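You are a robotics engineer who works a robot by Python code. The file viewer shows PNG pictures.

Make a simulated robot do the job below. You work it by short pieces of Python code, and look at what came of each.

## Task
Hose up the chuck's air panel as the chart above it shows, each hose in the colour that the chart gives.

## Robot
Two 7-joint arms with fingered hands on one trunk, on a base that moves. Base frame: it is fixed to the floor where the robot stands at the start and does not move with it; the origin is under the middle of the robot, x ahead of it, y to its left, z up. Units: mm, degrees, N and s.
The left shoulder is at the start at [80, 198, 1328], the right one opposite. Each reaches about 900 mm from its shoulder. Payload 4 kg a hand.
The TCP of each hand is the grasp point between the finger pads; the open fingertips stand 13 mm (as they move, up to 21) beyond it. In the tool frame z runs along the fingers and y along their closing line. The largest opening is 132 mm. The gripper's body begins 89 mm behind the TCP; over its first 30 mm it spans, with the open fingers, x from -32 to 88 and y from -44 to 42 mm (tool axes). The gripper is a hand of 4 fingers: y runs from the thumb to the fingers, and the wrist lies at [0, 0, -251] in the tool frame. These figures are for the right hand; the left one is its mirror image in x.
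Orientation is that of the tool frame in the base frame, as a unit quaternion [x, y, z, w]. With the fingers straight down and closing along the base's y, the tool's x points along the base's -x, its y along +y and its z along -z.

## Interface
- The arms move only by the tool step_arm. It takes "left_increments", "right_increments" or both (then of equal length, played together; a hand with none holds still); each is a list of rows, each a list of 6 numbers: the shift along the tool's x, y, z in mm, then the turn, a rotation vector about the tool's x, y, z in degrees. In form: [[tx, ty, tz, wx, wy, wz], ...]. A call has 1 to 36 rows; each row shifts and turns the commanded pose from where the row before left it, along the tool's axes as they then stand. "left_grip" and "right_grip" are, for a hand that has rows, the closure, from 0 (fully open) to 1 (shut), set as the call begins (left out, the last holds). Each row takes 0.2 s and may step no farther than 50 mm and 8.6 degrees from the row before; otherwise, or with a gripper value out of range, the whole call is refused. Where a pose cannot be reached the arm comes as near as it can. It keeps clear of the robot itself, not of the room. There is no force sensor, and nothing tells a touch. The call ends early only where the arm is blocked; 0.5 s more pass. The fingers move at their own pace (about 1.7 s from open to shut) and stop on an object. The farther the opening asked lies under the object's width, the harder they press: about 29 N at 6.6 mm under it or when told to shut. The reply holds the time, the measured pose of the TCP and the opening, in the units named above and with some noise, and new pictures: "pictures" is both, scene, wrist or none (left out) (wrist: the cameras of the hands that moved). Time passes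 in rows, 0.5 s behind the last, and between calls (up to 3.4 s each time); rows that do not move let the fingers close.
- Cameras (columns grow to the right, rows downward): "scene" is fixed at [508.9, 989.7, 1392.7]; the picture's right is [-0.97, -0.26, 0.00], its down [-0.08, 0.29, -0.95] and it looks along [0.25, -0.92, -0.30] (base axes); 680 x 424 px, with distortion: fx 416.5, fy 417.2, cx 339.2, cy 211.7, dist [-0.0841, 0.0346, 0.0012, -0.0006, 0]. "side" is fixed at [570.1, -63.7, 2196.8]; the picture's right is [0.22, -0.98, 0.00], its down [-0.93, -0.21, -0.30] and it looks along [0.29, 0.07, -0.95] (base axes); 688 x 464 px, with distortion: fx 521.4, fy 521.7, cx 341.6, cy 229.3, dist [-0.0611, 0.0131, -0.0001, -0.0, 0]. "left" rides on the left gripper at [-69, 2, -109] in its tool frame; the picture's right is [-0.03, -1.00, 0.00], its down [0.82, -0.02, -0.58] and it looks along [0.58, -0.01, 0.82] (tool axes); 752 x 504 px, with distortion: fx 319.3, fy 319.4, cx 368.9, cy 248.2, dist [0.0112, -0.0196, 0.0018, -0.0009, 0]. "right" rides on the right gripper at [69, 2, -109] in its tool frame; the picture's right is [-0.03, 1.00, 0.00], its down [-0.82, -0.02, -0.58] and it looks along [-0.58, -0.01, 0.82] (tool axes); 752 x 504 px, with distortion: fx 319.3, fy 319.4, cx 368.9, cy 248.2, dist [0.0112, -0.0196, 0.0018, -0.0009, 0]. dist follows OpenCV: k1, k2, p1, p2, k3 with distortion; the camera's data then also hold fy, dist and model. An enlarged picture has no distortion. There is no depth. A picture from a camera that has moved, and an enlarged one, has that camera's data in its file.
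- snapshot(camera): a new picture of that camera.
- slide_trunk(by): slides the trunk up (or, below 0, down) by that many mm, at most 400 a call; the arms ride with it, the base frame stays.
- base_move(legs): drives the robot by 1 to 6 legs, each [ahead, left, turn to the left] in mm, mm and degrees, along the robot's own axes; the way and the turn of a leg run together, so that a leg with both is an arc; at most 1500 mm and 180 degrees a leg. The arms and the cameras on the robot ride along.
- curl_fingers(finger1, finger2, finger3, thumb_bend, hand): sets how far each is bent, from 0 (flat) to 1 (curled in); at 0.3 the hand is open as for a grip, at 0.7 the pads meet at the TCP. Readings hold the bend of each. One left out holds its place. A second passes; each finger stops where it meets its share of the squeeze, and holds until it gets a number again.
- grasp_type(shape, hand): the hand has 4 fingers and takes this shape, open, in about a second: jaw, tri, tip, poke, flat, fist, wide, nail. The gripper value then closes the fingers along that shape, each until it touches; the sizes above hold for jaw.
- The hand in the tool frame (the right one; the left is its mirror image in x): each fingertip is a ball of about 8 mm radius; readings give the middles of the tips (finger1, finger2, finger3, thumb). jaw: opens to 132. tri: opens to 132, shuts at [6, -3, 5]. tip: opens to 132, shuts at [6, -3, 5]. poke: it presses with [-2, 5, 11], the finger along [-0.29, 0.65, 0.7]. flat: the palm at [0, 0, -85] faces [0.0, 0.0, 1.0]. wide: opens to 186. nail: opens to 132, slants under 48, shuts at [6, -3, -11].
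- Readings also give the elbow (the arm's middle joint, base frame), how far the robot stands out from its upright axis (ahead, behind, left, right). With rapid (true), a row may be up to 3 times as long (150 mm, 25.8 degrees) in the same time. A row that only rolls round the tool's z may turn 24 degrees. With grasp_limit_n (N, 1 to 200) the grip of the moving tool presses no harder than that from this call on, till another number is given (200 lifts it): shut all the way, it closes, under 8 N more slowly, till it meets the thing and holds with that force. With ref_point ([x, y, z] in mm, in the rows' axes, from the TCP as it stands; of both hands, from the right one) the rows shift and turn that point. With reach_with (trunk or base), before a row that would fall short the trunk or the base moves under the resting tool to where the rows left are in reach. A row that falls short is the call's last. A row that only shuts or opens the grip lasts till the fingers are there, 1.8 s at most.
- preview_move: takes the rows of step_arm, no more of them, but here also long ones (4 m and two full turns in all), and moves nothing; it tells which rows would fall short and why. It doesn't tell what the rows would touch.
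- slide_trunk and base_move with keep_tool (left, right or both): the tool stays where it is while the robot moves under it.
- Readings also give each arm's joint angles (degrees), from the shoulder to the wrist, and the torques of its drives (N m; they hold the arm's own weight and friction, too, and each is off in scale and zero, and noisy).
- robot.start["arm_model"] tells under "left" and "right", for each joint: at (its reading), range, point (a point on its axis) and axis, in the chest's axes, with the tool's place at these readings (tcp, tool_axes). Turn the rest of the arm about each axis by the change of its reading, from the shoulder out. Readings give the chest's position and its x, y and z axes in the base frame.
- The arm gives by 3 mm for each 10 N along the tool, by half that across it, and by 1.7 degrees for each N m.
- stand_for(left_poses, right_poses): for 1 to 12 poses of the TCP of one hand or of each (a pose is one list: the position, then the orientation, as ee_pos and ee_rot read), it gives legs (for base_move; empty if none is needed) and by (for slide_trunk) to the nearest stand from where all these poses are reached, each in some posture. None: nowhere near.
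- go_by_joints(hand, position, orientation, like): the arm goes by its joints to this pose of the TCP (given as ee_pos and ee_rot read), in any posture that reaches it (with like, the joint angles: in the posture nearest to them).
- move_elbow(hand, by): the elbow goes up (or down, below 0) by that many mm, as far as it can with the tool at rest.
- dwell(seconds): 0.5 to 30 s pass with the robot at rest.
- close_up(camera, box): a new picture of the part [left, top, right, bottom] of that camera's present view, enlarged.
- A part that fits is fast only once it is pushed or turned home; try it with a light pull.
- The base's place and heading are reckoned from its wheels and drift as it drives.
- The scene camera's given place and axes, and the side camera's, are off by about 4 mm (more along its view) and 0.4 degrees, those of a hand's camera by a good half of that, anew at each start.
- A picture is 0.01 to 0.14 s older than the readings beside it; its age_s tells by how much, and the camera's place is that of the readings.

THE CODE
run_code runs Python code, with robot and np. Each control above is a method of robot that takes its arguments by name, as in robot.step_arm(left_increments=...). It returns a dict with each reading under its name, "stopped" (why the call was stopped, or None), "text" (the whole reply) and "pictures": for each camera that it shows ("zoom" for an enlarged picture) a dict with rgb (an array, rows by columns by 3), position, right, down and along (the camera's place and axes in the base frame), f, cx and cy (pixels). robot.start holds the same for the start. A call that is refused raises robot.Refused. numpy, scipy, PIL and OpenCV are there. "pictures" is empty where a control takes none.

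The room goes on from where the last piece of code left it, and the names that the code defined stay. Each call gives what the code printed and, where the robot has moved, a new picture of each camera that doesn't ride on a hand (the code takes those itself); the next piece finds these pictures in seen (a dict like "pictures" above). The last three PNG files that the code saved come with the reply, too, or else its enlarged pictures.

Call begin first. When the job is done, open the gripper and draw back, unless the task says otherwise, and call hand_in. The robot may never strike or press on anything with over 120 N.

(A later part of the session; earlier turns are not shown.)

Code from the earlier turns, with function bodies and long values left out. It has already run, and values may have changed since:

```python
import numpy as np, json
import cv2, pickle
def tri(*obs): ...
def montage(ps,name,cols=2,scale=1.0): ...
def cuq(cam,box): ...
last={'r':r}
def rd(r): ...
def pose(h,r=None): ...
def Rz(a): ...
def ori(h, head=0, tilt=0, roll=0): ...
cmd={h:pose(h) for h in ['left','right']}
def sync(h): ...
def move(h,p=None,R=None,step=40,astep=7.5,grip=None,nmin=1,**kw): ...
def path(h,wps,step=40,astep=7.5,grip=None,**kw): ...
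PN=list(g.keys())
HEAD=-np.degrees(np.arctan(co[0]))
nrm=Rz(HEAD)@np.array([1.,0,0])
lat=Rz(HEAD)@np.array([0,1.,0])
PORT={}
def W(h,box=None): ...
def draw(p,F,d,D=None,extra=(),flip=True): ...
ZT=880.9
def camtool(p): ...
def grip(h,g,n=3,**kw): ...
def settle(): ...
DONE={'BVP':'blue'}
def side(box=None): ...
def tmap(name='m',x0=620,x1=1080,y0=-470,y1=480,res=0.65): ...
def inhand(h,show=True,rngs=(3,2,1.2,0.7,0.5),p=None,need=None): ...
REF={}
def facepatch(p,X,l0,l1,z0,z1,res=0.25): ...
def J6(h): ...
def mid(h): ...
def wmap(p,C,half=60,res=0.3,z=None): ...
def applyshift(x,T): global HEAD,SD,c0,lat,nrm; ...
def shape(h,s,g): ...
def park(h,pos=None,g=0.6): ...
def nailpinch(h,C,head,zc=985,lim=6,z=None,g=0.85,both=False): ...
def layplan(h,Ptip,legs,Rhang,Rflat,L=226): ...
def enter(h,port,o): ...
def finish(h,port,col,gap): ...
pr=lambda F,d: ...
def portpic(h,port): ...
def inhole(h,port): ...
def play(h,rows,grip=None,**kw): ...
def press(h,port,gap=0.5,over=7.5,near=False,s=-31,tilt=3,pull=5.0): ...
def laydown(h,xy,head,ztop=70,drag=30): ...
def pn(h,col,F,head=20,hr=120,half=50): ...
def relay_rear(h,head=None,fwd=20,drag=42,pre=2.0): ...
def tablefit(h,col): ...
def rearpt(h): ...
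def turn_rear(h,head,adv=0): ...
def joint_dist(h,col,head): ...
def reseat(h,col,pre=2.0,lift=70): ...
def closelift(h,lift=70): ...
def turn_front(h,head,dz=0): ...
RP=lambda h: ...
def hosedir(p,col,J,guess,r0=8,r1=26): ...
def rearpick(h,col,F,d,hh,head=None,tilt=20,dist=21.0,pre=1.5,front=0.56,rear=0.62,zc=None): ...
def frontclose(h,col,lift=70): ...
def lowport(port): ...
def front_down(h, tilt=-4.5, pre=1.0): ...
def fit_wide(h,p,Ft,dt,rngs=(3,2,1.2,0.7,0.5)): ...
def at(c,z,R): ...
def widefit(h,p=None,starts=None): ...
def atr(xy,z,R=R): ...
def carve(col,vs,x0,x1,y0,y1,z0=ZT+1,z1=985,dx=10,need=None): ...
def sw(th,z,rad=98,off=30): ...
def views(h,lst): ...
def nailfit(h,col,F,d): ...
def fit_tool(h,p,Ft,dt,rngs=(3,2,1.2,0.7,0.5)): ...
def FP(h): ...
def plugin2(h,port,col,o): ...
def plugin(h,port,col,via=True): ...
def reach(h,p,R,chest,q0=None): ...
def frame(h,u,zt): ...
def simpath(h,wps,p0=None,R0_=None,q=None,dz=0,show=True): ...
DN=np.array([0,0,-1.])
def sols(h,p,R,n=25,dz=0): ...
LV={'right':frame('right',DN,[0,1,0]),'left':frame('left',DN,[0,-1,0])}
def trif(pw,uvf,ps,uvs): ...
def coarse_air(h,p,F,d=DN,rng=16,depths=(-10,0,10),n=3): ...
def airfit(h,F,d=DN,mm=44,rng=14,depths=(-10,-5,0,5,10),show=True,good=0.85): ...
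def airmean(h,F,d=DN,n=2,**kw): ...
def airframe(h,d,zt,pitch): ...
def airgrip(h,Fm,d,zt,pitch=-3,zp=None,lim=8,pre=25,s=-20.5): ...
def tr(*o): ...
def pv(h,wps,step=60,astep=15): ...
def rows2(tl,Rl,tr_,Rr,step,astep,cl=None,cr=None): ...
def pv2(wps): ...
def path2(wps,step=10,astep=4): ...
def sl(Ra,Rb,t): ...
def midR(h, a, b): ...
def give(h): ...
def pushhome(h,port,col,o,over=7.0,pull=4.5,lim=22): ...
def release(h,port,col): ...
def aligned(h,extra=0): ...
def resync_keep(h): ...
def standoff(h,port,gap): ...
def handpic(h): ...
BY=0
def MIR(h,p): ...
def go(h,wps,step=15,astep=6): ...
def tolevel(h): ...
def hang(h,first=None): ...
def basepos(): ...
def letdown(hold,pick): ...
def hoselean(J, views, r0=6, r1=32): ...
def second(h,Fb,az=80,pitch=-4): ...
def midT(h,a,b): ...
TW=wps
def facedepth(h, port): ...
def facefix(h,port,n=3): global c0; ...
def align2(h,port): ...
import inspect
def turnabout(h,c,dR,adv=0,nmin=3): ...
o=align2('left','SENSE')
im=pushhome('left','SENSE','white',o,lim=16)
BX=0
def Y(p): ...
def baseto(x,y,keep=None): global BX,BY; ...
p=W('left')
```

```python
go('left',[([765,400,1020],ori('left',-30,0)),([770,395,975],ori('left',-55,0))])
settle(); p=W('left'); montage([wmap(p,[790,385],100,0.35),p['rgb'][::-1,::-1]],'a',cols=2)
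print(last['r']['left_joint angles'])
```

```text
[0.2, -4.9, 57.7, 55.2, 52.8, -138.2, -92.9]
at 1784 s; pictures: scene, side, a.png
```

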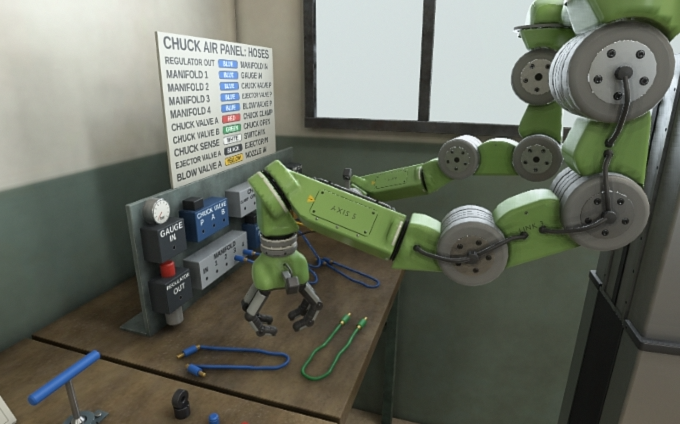

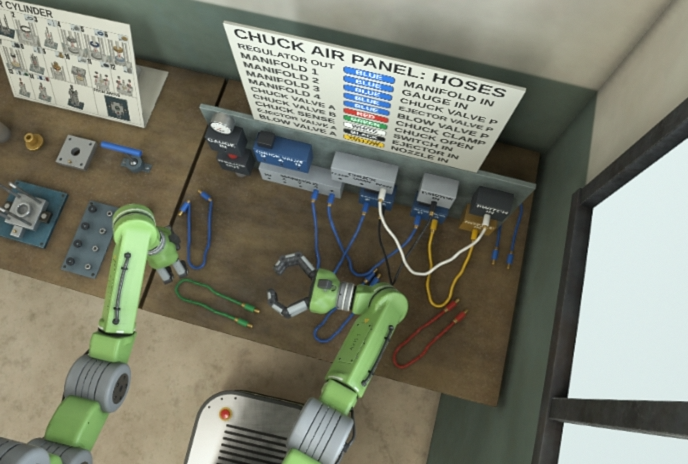

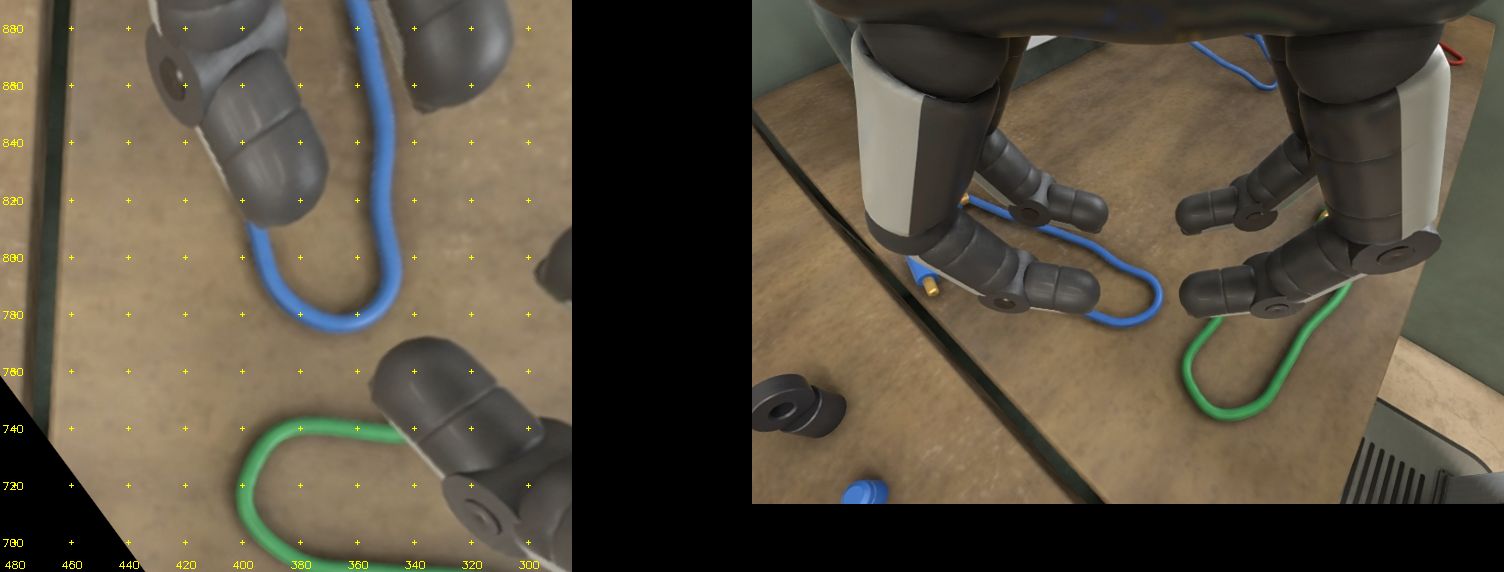

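```python
h='left'; R=ori(h,0,0)
go(h,[([741,335,950],R)]); grip(h,0.95,5,grasp_limit_n=200)
move(h,[741,335,ZT+16],step=20); settle(); ims=[mid(h)]
move(h,[741,335,ZT-0.5],step=5); settle(); print(pose(h)[0],camtool(W(h))[0]); ims.append(mid(h))
move(h,[712,335,ZT-0.5],step=4); ims.append(mid(h))
path(h,[([716,335,ZT+10],None,5),([730,350,950],None,20)]); grip(h,0.8,4)
go(h,[([770,395,975],ori('left',-75,0))]); settle(); p=W('left'); montage(ims+[wmap(p,[770,375],90,0.36)],'a',cols=4,scale=0.8)
```

```text
[739.7 334.8 881.3] [738.93 336.81 880.98]
at 1800 s; pictures: scene, side
```

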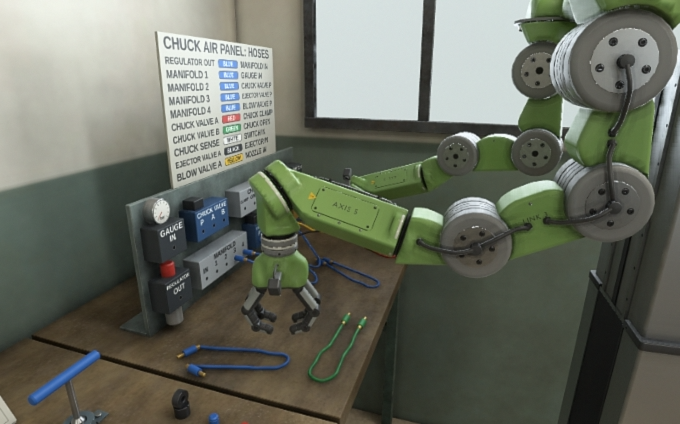

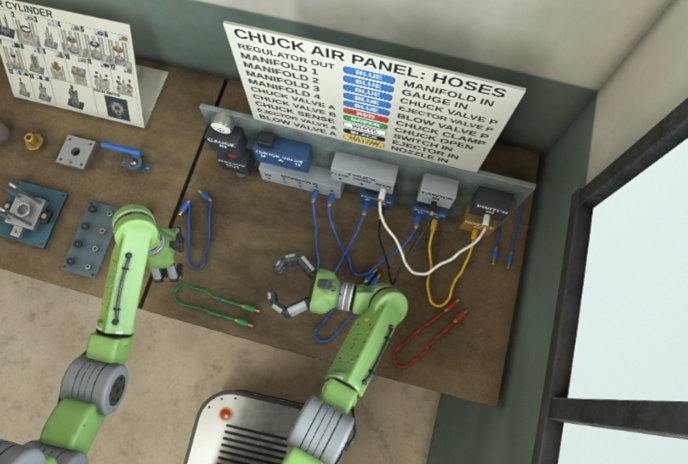

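```python
p=W('left'); montage([wmap(p,[770,375],90,0.36)]+ims,'b',cols=4,scale=0.8); print(cmd['left'][0])
```

```text
[770. 395. 975.]
at 1800 s; pictures: none, as the robot has not moved
```

```python
import os,time
print(os.getcwd(),[(f,round(time.time()-os.path.getmtime(f)),os.path.getsize(f)) for f in os.listdir('.') if f.endswith('.png')][:30])
print(type(ims),[getattr(i,'shape',None) for i in ims]); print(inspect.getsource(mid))
```

```text
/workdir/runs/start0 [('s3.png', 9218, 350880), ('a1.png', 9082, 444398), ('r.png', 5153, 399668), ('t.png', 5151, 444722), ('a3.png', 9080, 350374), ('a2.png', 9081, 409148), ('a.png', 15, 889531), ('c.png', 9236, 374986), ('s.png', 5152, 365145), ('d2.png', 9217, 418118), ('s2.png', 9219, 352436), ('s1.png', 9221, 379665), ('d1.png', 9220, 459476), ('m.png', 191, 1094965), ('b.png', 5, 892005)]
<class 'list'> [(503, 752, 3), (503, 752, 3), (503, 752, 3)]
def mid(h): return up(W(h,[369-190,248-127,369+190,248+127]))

at 1800 s; pictures: none, as the robot has not moved
```

View /workdir/runs/start0/b.png

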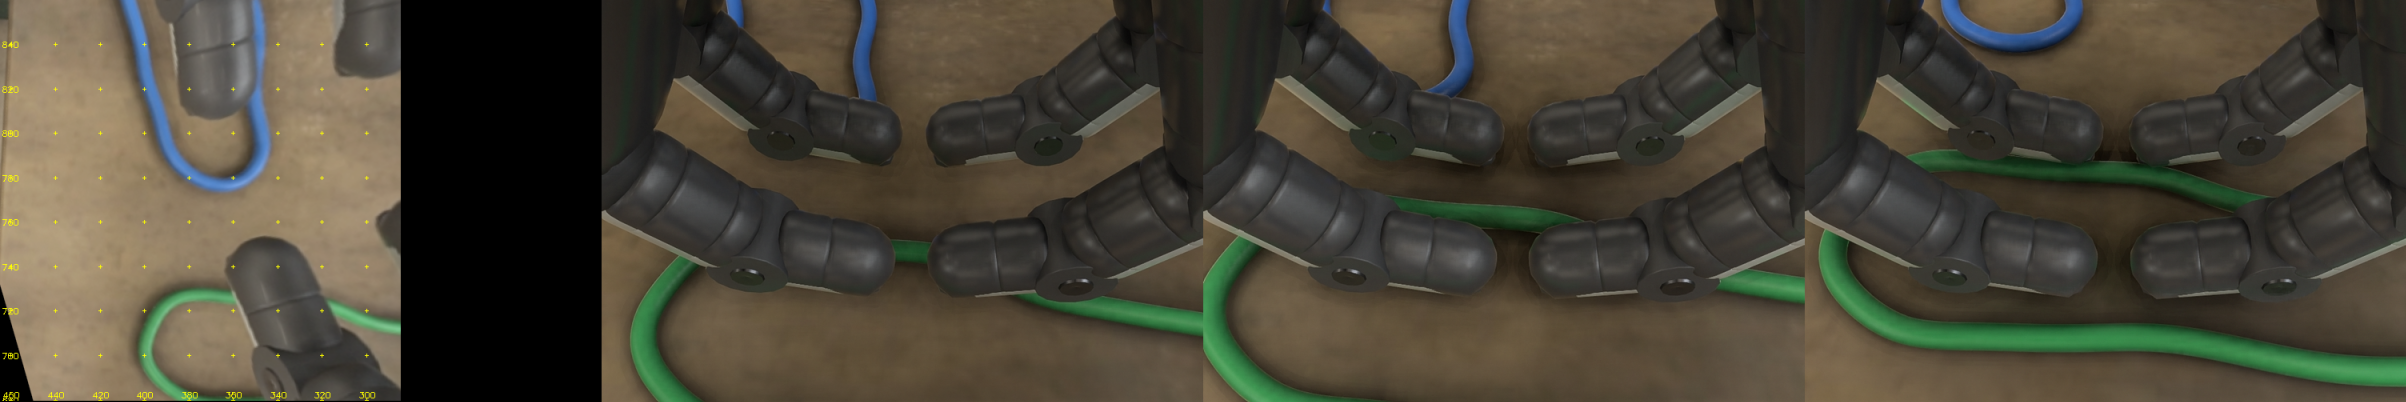

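```python
_montage=montage
def montage(ps,name,cols=2,scale=1.0):
    ims=[p['rgb'] if isinstance(p,dict) else p for p in ps]; Wd=max(i.shape[1] for i in ims)*cols
    _montage(ims,name,cols,min(scale,1900/Wd))
h='left'
HW=[([790,372,960],ori(h,-85,0)),([785,365,1040],ori(h,-85,12)),([770,355,1120],ori(h,-85,32)),([756,340,1175],ori(h,-88,46)),([756,310,1205],ori(h,-90,52))]
simpath(h,[([777,384,880],ori(h,-85,0))]+HW)
ims=nailpinch(h,[777,366],-85,zc=960,lim=8,g=0.88)
montage(ims,'a',cols=2)
```

```text
[777. 384. 880.] [  -1.    1.   41.   51.   38. -114. -136.] err 0.0 maxstep 3.0 J2min -6.0
[790. 372. 960.] [  -3.   -0.   53.   50.   46. -129. -126.] err 0.0 maxstep 2.0 J2min -0.0
[ 785.  365. 1040.] [   3.   -5.   69.   46.   68. -142. -119.] err 0.0 maxstep 3.0 J2min -5.0
[ 770.  355. 1120.] [  13.  -10.   86.   36.   95. -148. -114.] err 0.0 maxstep 4.0 J2min -10.0
[ 756.  340. 1175.] [  17.  -10.   95.   26.  115. -153. -110.] err 0.0 maxstep 3.0 J2min -10.0
[ 756.  310. 1205.] [  15.   -8.   95.   25.  122. -154. -106.] err 0.0 maxstep 1.0 J2min -10.0
 pinch gaps front 15.6 rear 10.8
at 1809 s; pictures: scene, side, a.png
```

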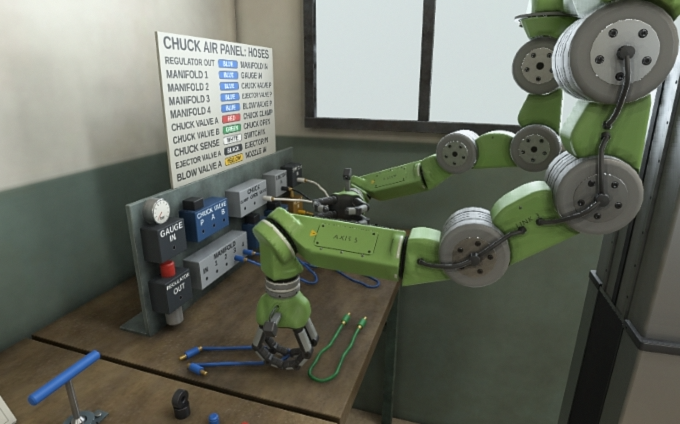

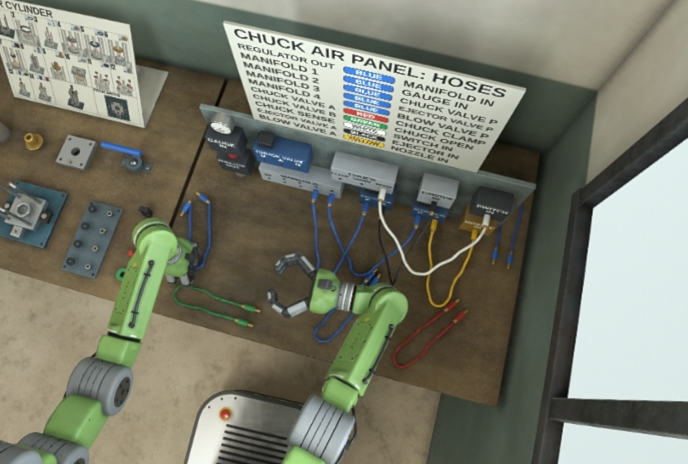

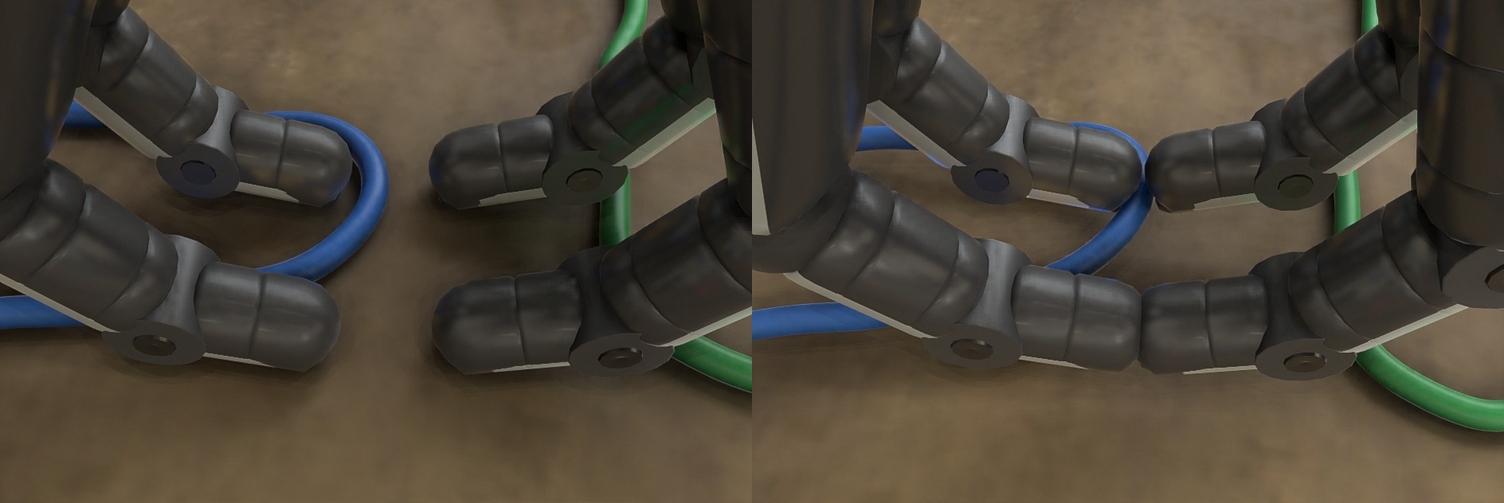

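```python
go(h,HW,step=10,astep=5); r=rd(robot.dwell(seconds=15)); t=np.array(r['left_fingertips']); print(t[1,1]-t[2,1])
PR=W('right'); PS=cuq('scene',[200,60,440,300]); PS2=PS
montage([PR['rgb'],PS['rgb']],'a',cols=2); print(PS['rgb'].shape)
```

```text
15.600000000000001
(423, 680, 3)
at 1833 s; pictures: scene, side, a.png
```

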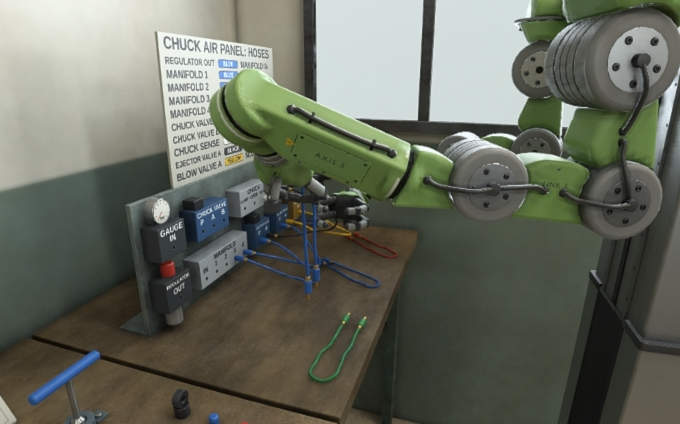

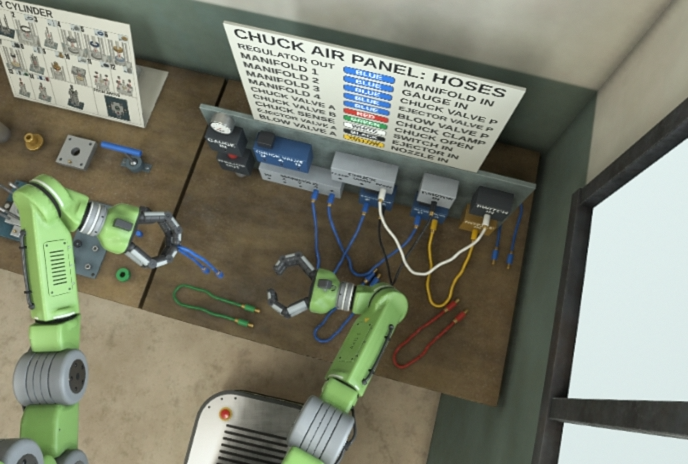

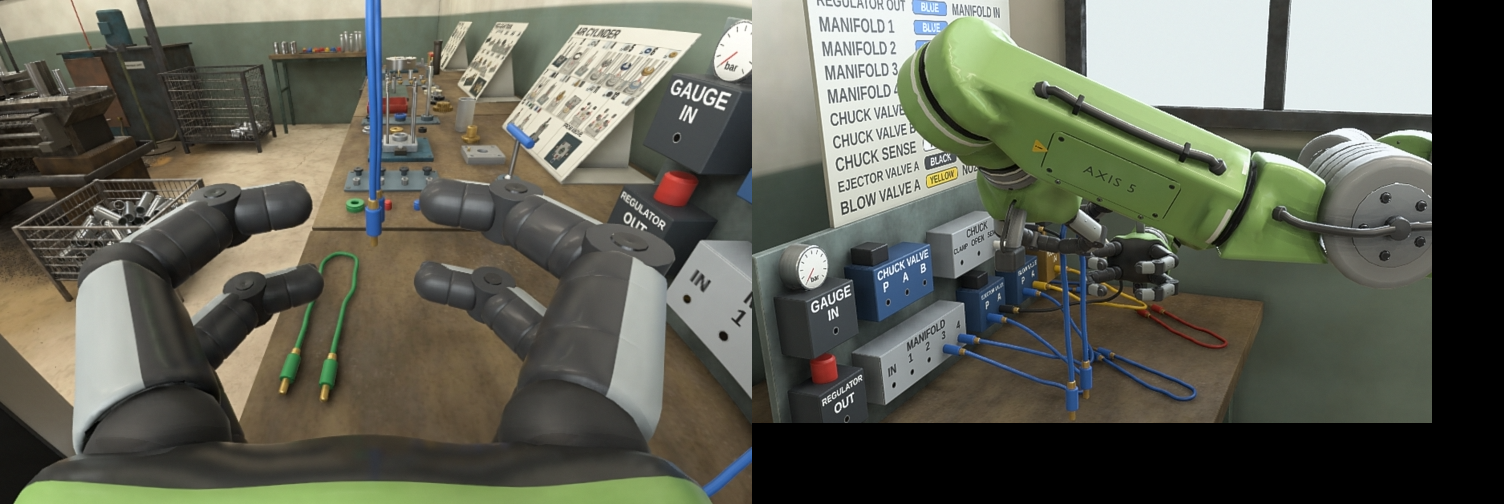

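```python
PS=cuq('scene',[270,250,350,310]); PD=side([170,240,240,290]); PR=W('right',[320,170,430,260])
montage([PS['rgb'],PD['rgb'],PR['rgb']],'a',cols=3,scale=0.8)
```

```text
at 1833 s; pictures: a.png
```

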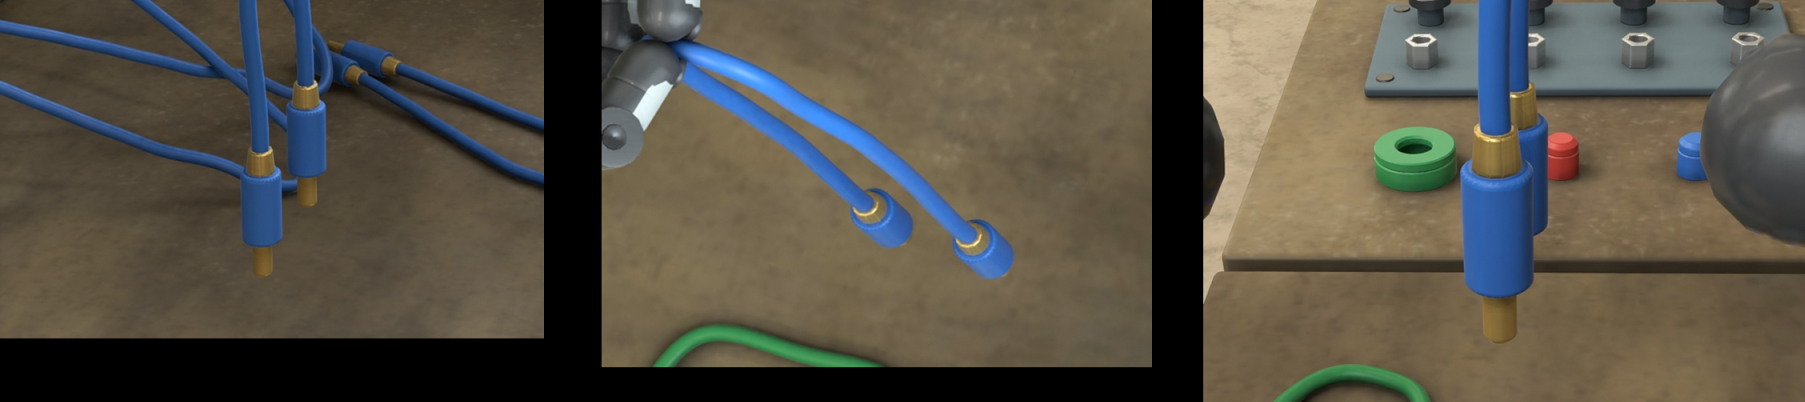

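```python
print(tri((PS,(384,219)),(PD,(490,325))),tri((PS,(384,219)),(PR,(370,359))),tri((PS,(327.5,304)),(PD,(364,286))))
F=tr((PS,(384,219)),(PR,(370,359)))
h='right'; R=LV[h]
go(h,[(F+np.array([0,-75,38.5]),R)]); settle()
Fm,d,e,p=airmean(h,F,DN); montage([draw(p,Fm,d,flip=False),W(h)['rgb']],'a')
```

```text
(array([ 751.59,  266.89, 1008.94]), array([0., 0.])) (array([ 752.62,  262.97, 1006.81]), array([0.3, 0.3])) (array([ 756.04,  304.02, 1000.35]), array([0., 0.]))
 air [ 750.91  264.22 1007.  ] [ 0.  0. -1.] in tool [38.11  1.12 75.92] inl 1.0
 air [ 750.95  263.41 1007.56] [-0. -0. -1.] in tool [37.56  1.16 75.09] inl 0.98
at 1836 s; pictures: scene, side, a.png
```

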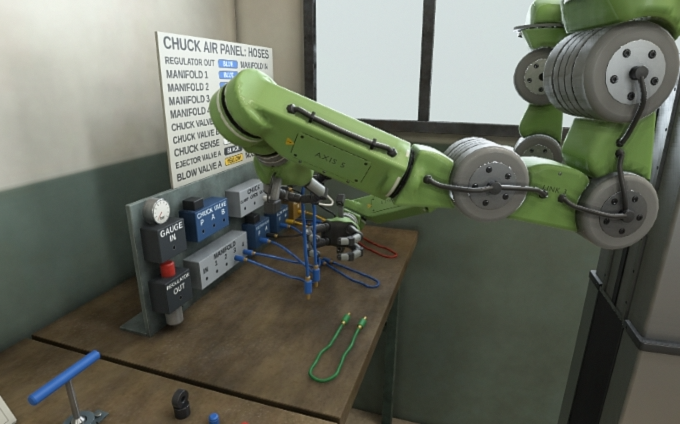

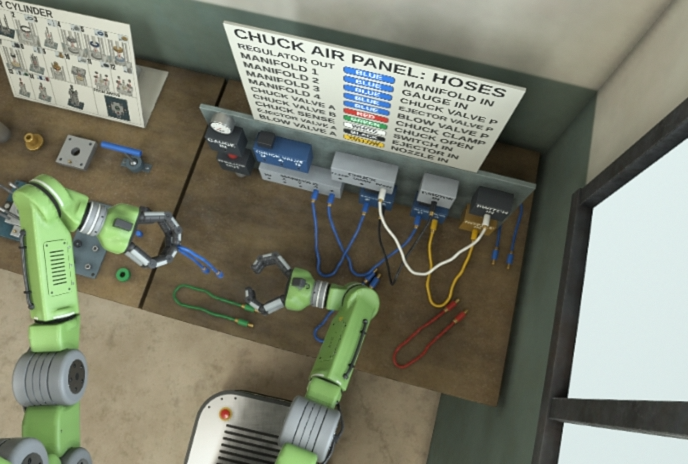

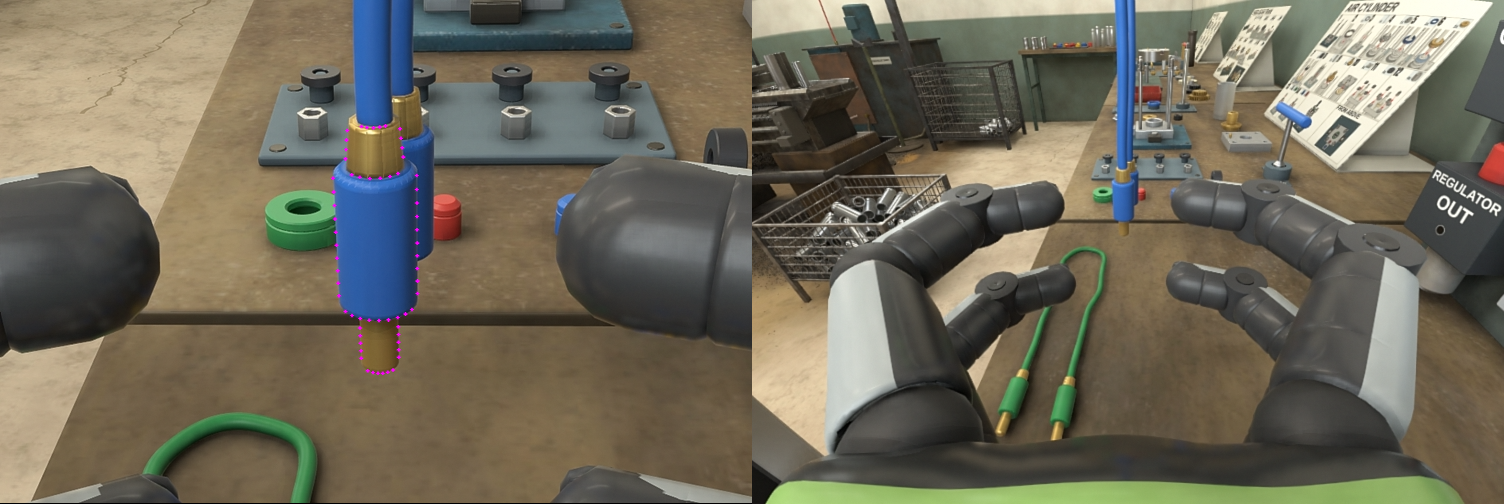

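```python
im=airgrip('right',Fm,d,[0,1,0],pitch=-6,zp=-12.2); montage([im],'a',cols=1)
```

```text
air [ 751.51  262.99 1008.08] [-0. -0. -1.] in tool [37.76  1.58 13.1 ] inl 0.98
 air [ 751.53  264.42 1007.26] [ 0.  0. -1.] in tool [38.45  1.6  14.59] inl 0.98
 air [ 751.65  265.19 1007.07] [-0. -0. -1.] in tool [39.32 -0.09 -9.07] inl 1.0
 air [ 751.75  265.12 1007.3 ] [-0. -0. -1.] in tool [39.42 -0.26 -9.33] inl 0.98
 in tool [ 38.58   1.54 -15.03] yaw,pitch [3.76 3.02] inl 0.88
 tips [  7.3  -9.8  12.8 -11.6 -12.2 -11.6 -11.4 -10. ]
at 1846 s; pictures: scene, side, a.png
```

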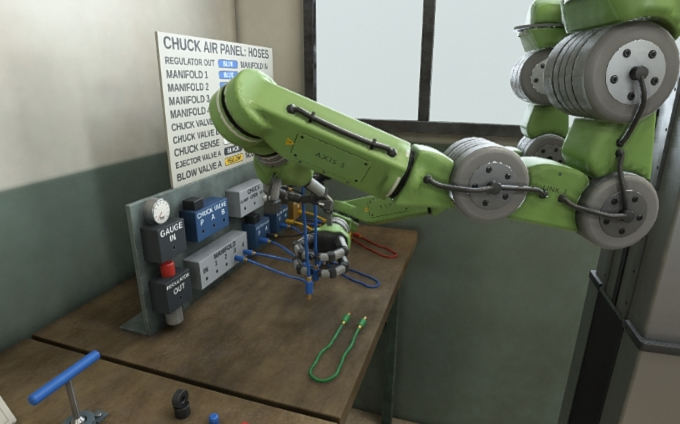

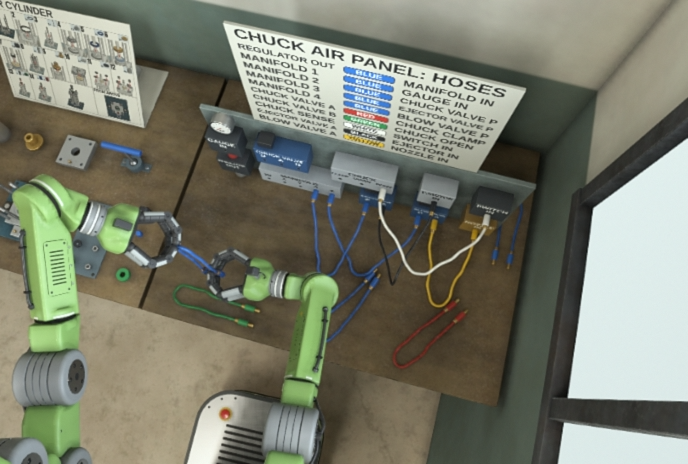

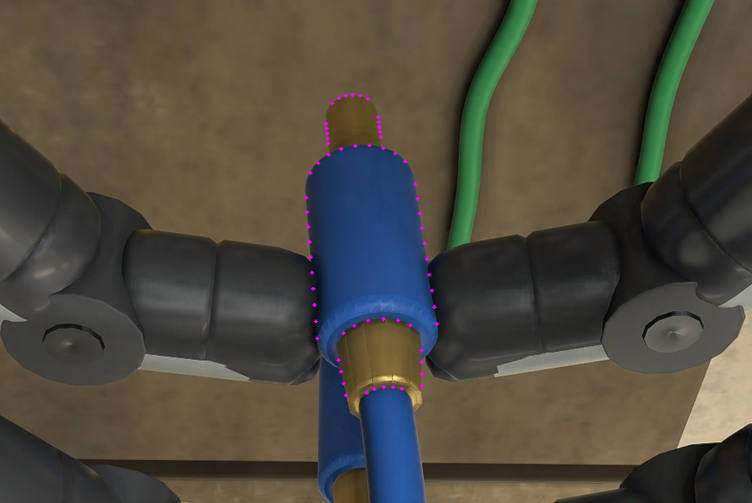

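```python
letdown('left','right')
go('right',[(Y([900,-35,1235]),midR('right',30,0))],step=8,astep=4); rd(robot.dwell(seconds=15))
PS=cuq('scene',[230,130,430,330]); PD=side([150,190,350,340])
montage([PS['rgb'],PD['rgb']],'a',cols=2)
```

```text
in tool [ 39.2    1.44 -14.11] yaw,pitch [3.05 0.37] inl 0.89
at 1890 s; pictures: scene, side, a.png
```

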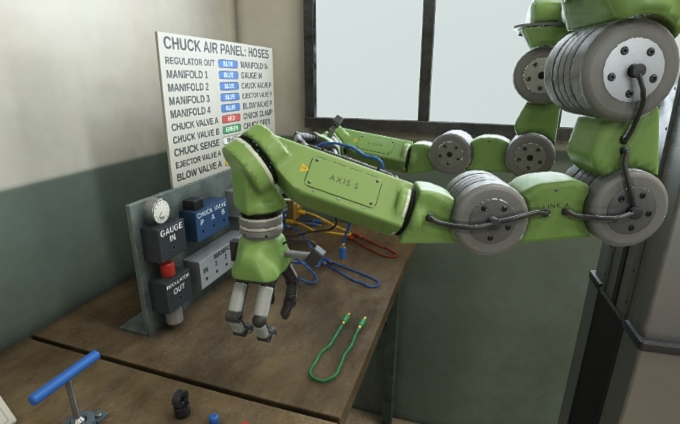

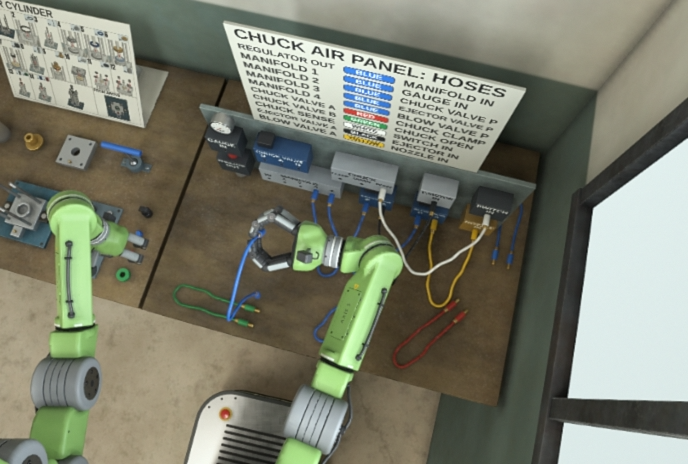

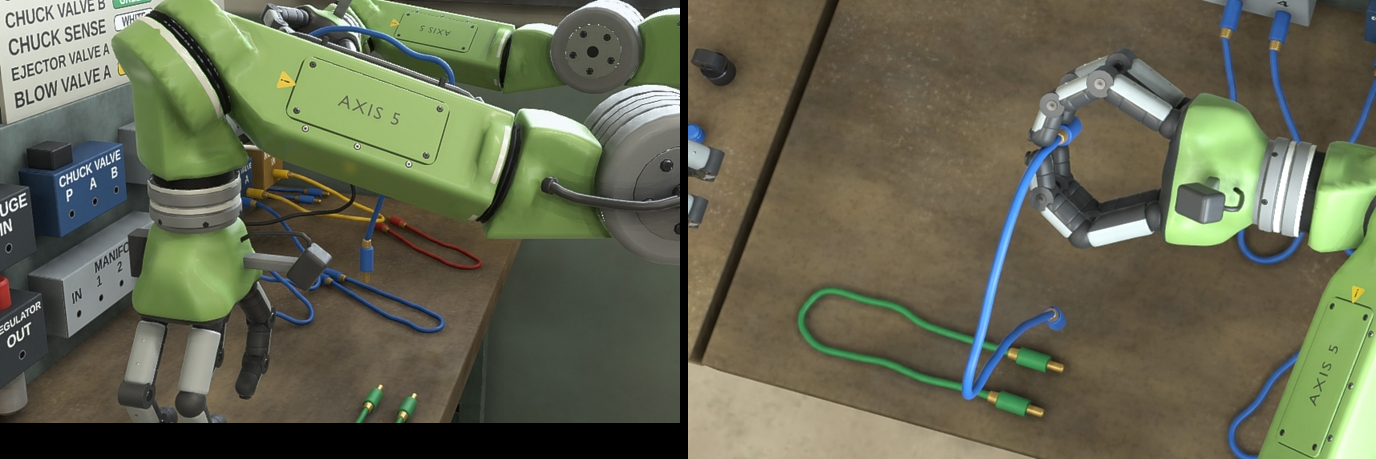

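```python
Fb,err=tri((PS,(367,270)),(PD,(371,323))); print(Fb,err)
Fb=Fb+[1,-3,-2]
sh=Y([835,-5,Fb[2]])-Fb; print(sh)
go('right',[(cmd['right'][0]+sh,None)],step=4); Fb=Fb+sh; rd(robot.dwell(seconds=10))
Fm,d,zt,p=second('left',Fb); montage([draw(p,Fm,d,flip=False),W('left')['rgb']],'a')
```

```text
[ 721.88  166.53 1020.79] [0.2 0.2]
[18.12 31.47  0.  ]
 air [ 741.98  193.43 1015.21] [ 0.  0. -1.] in tool [39.68  4.14 54.45] inl 0.98
 air [ 741.95  193.51 1015.27] [ 0.  0. -1.] in tool [39.63  4.14 54.36] inl 1.0
at 1918 s; pictures: scene, side, a.png
```

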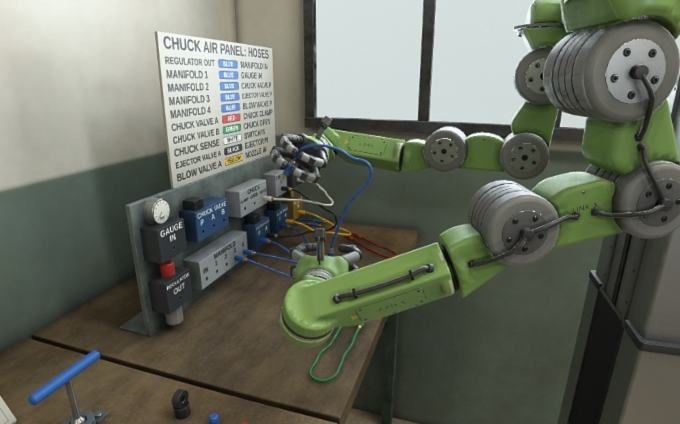

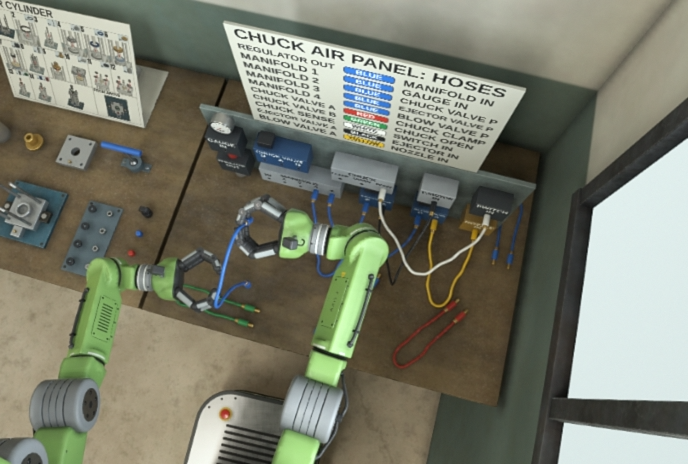

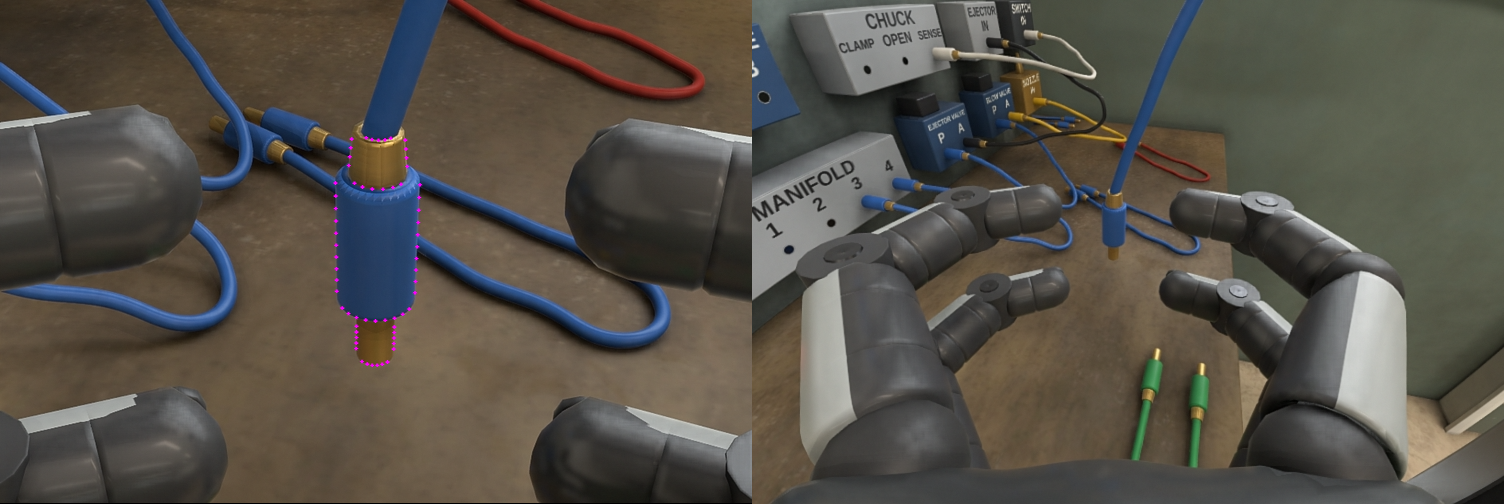

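```python
im=airgrip('left',Fm,d,zt,pitch=-3,zp=-11.8,pre=0); montage([im],'a',cols=1)
```

```text
air [ 741.61  193.61 1015.64] [ 0.  0. -1.] in tool [ 38.69   3.1  -10.76] inl 1.0
 air [ 741.43  193.83 1015.84] [ 0.  0. -1.] in tool [ 38.49   2.97 -11.01] inl 1.0
 in tool [ 40.     1.62 -10.49] yaw,pitch [ 0.59 -0.47] inl 0.81
 tips [  6.7 -10.1  10.  -11.1 -13.8 -10.7 -11.6  -9.2]
at 1925 s; pictures: scene, side, a.png
```

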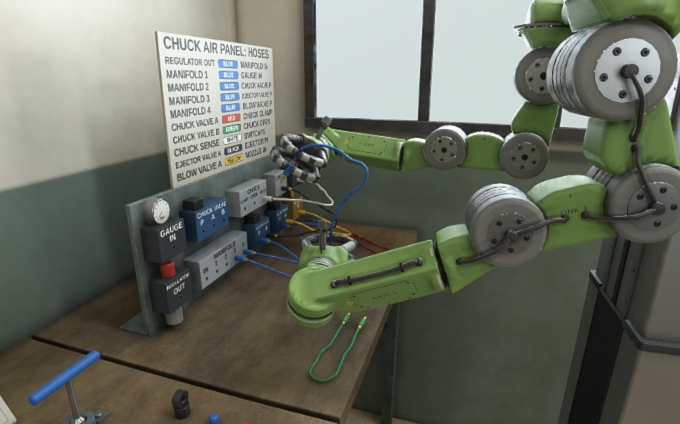

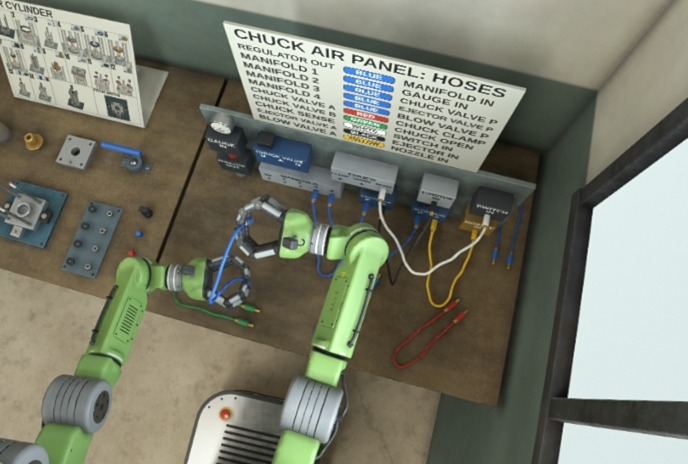

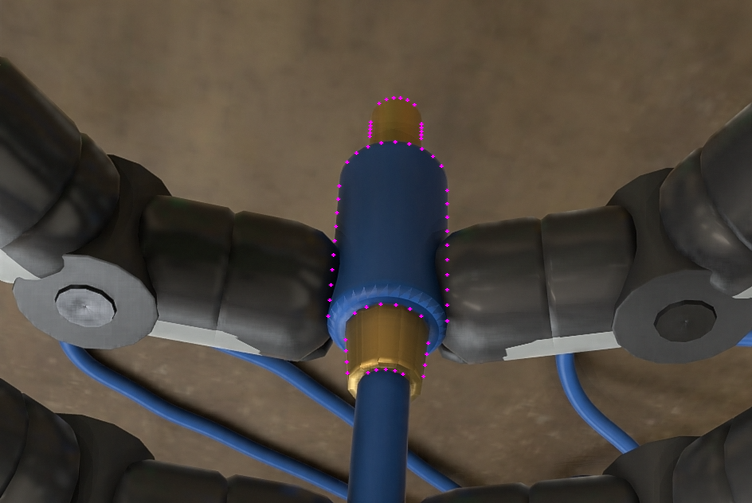

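```python
def upright():
    wps=[(Y([855,55,1075]),TW[0][1],Y([880,-55,1180]),TW[0][3]),(Y([865,80,1065]),TW[1][1],Y([870,-85,1120]),TW[1][3]),
         (Y([875,85,1065]),TW[2][1],Y([875,-100,1090]),TW[2][3]),(Y([890,110,1070]),ori('left',HEAD,8),Y([885,-95,1085]),ori('right',HEAD,12))]
    if not pv2(wps): raise RuntimeError('preview')
    path2(wps); settle(); inhand('left'); inhand('right')
upright()
wps=[([800,420,1030],ori('left',HEAD,4),[800,215,1030],ori('right',HEAD,8))]
print(pv2(wps))
ch=np.array(last['r']['chest position'])
for by in (200,240):
    c=np.array([ch[0]+98,by,ch[2]]); print(by,reach('right',PORT['MIN']-45*nrm-[0,0,11],ori('right',HEAD,0),c),reach('left',PORT['REG']-45*nrm-[0,0,11],ori('left',HEAD,0),c))
```

```text
in tool [ 39.37   1.83 -10.43] yaw,pitch [ 1.95 -2.54] inl 0.8
 in tool [ 38.95   0.94 -16.32] yaw,pitch [2.89 3.23] inl 0.91
True
200 (array([-22.33,  59.12,   1.8 ,  21.41,  30.39, -99.04, -34.52]), np.float64(0.035493848529412425)) (array([  -7.04,   36.23,   24.48,   31.08,   36.64, -112.12,  -49.12]), np.float64(0.00740422516859019))
240 (array([ -18.75,   47.68,   14.06,   25.27,   33.3 , -105.41,  -35.18]), np.float64(0.014688553625436813)) (array([ -10.99,   39.04,   22.07,   29.52,   35.8 , -110.46,  -46.02]), np.float64(0.008549649280082979))
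at 1936 s; pictures: scene, side, 2361_zoom.png, 2362_zoom.png
```

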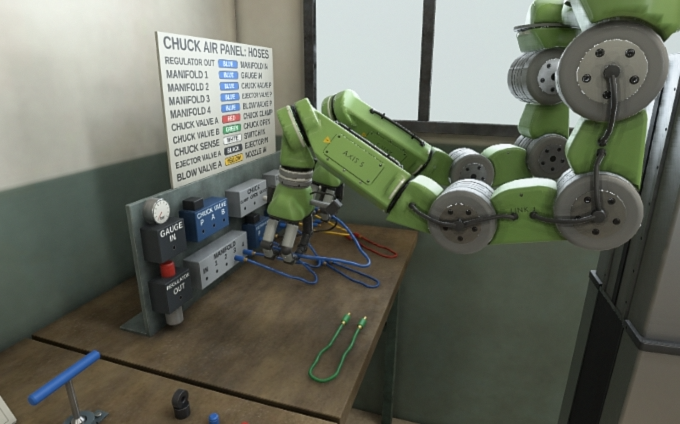

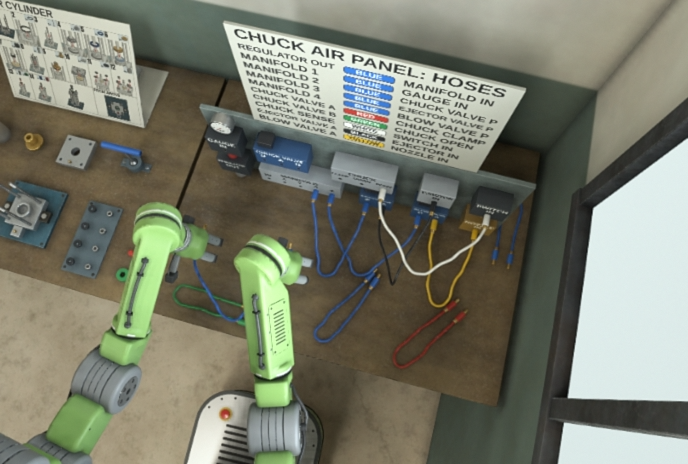

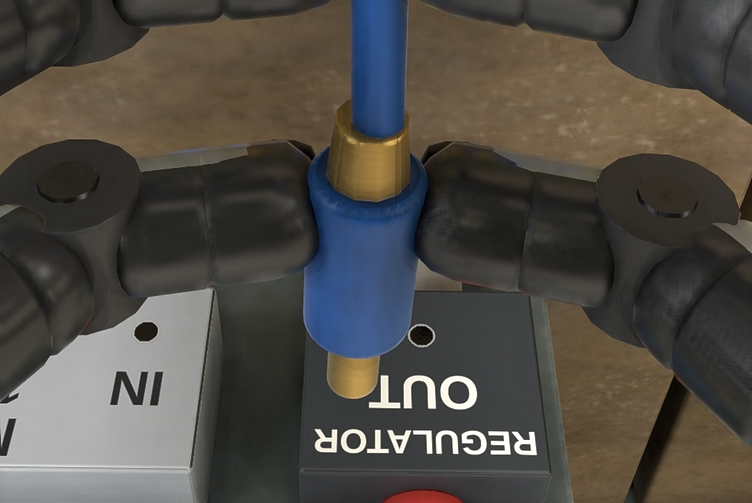

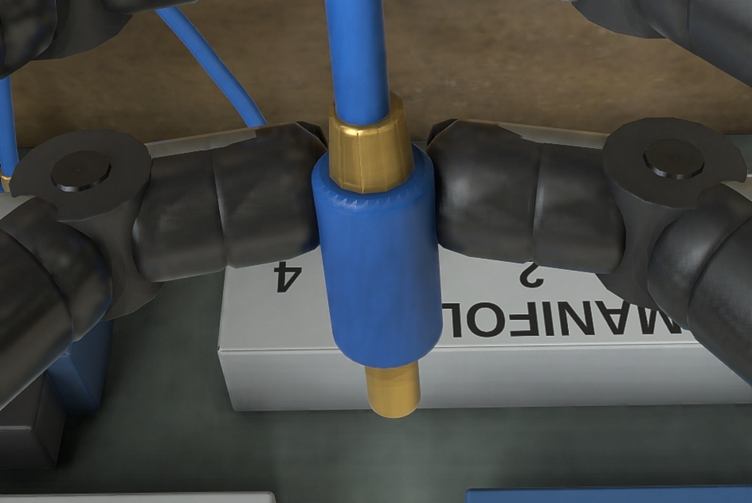

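```python
baseto(348,250)
wps=[([905,425,1010],ori('left',HEAD,4),[905,228,1005],ori('right',HEAD,6))]
if pv2(wps): path2(wps)
def portshift(h,port,apply=True):
    X=PORT[port]; p=portpic(h,port); T_=REF[port].astype(np.float32).mean(2)
    A=facepatch(p,X,-33,33,-4,54).astype(np.float32).mean(2)
    M=cv2.matchTemplate(cv2.GaussianBlur(A,(0,0),1.5),T_,cv2.TM_CCOEFF_NORMED); i,j=np.unravel_index(M.argmax(),M.shape)
    dl=-(j-(M.shape[1]-1)/2)*0.25; dz=-(i-(M.shape[0]-1)/2)*0.25; print(' port shift lat %.1f up %.1f match %.2f'%(dl,dz,M.max()))
    if apply and M.max()>0.8:
        for q in PN: PORT[q]=PORT[q]+dl*lat
    return p
h='right'; inhand(h); t,R=standoff(h,'MIN',30); go(h,[(t,R)],step=12,astep=4); settle(); p=portshift(h,'MIN'); inhand(h)
montage([draw(p,PORT['MIN']-13*nrm,nrm),mid(h)],'a')
```

```text
base [342.8 249.2  -0.4] None
 in tool [ 38.8    0.91 -16.55] yaw,pitch [2.84 3.41] inl 0.89
 port shift lat -4.5 up -1.2 match 0.26
 in tool [ 38.24   0.86 -17.18] yaw,pitch [2.64 3.54] inl 0.91
at 1947 s; pictures: scene, side, a.png
```

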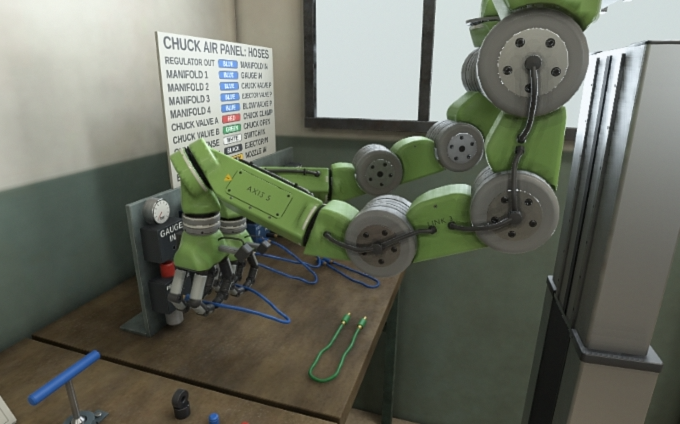

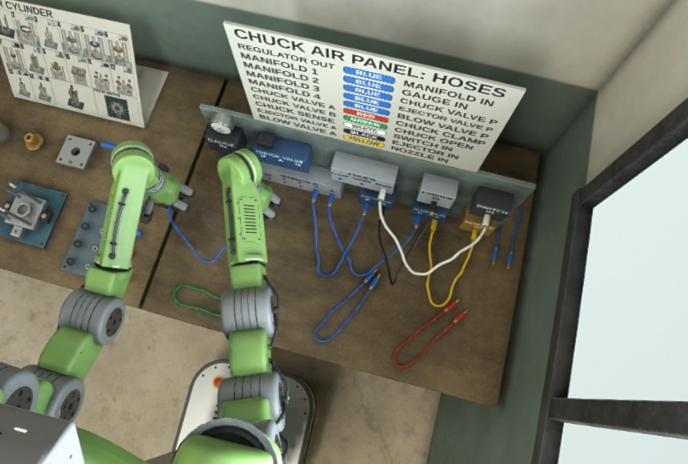

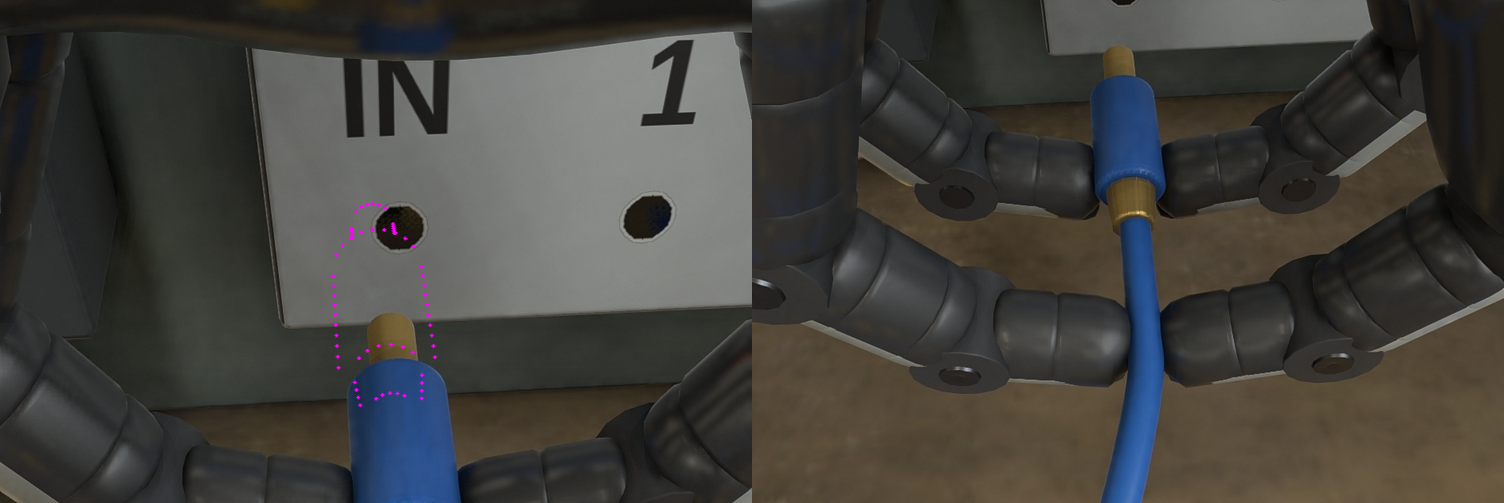

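```python
for q in PN: PORT[q]=PORT[q]-4.5*lat
t,R=standoff(h,'MIN',16); move(h,t,R,step=8); settle(); p=portshift(h,'MIN',False)
A=facepatch(p,PORT['MIN'],-19,19,6,44)
montage([A]+[REF[k] for k in ('MIN','M1','M2','REG','GAUGE','CVP','CVA','CVB','CLAMP','OPEN')],'a',cols=11)
```

```text
port shift lat -1.5 up -1.8 match 0.48
at 1948 s; pictures: scene, side, a.png
```

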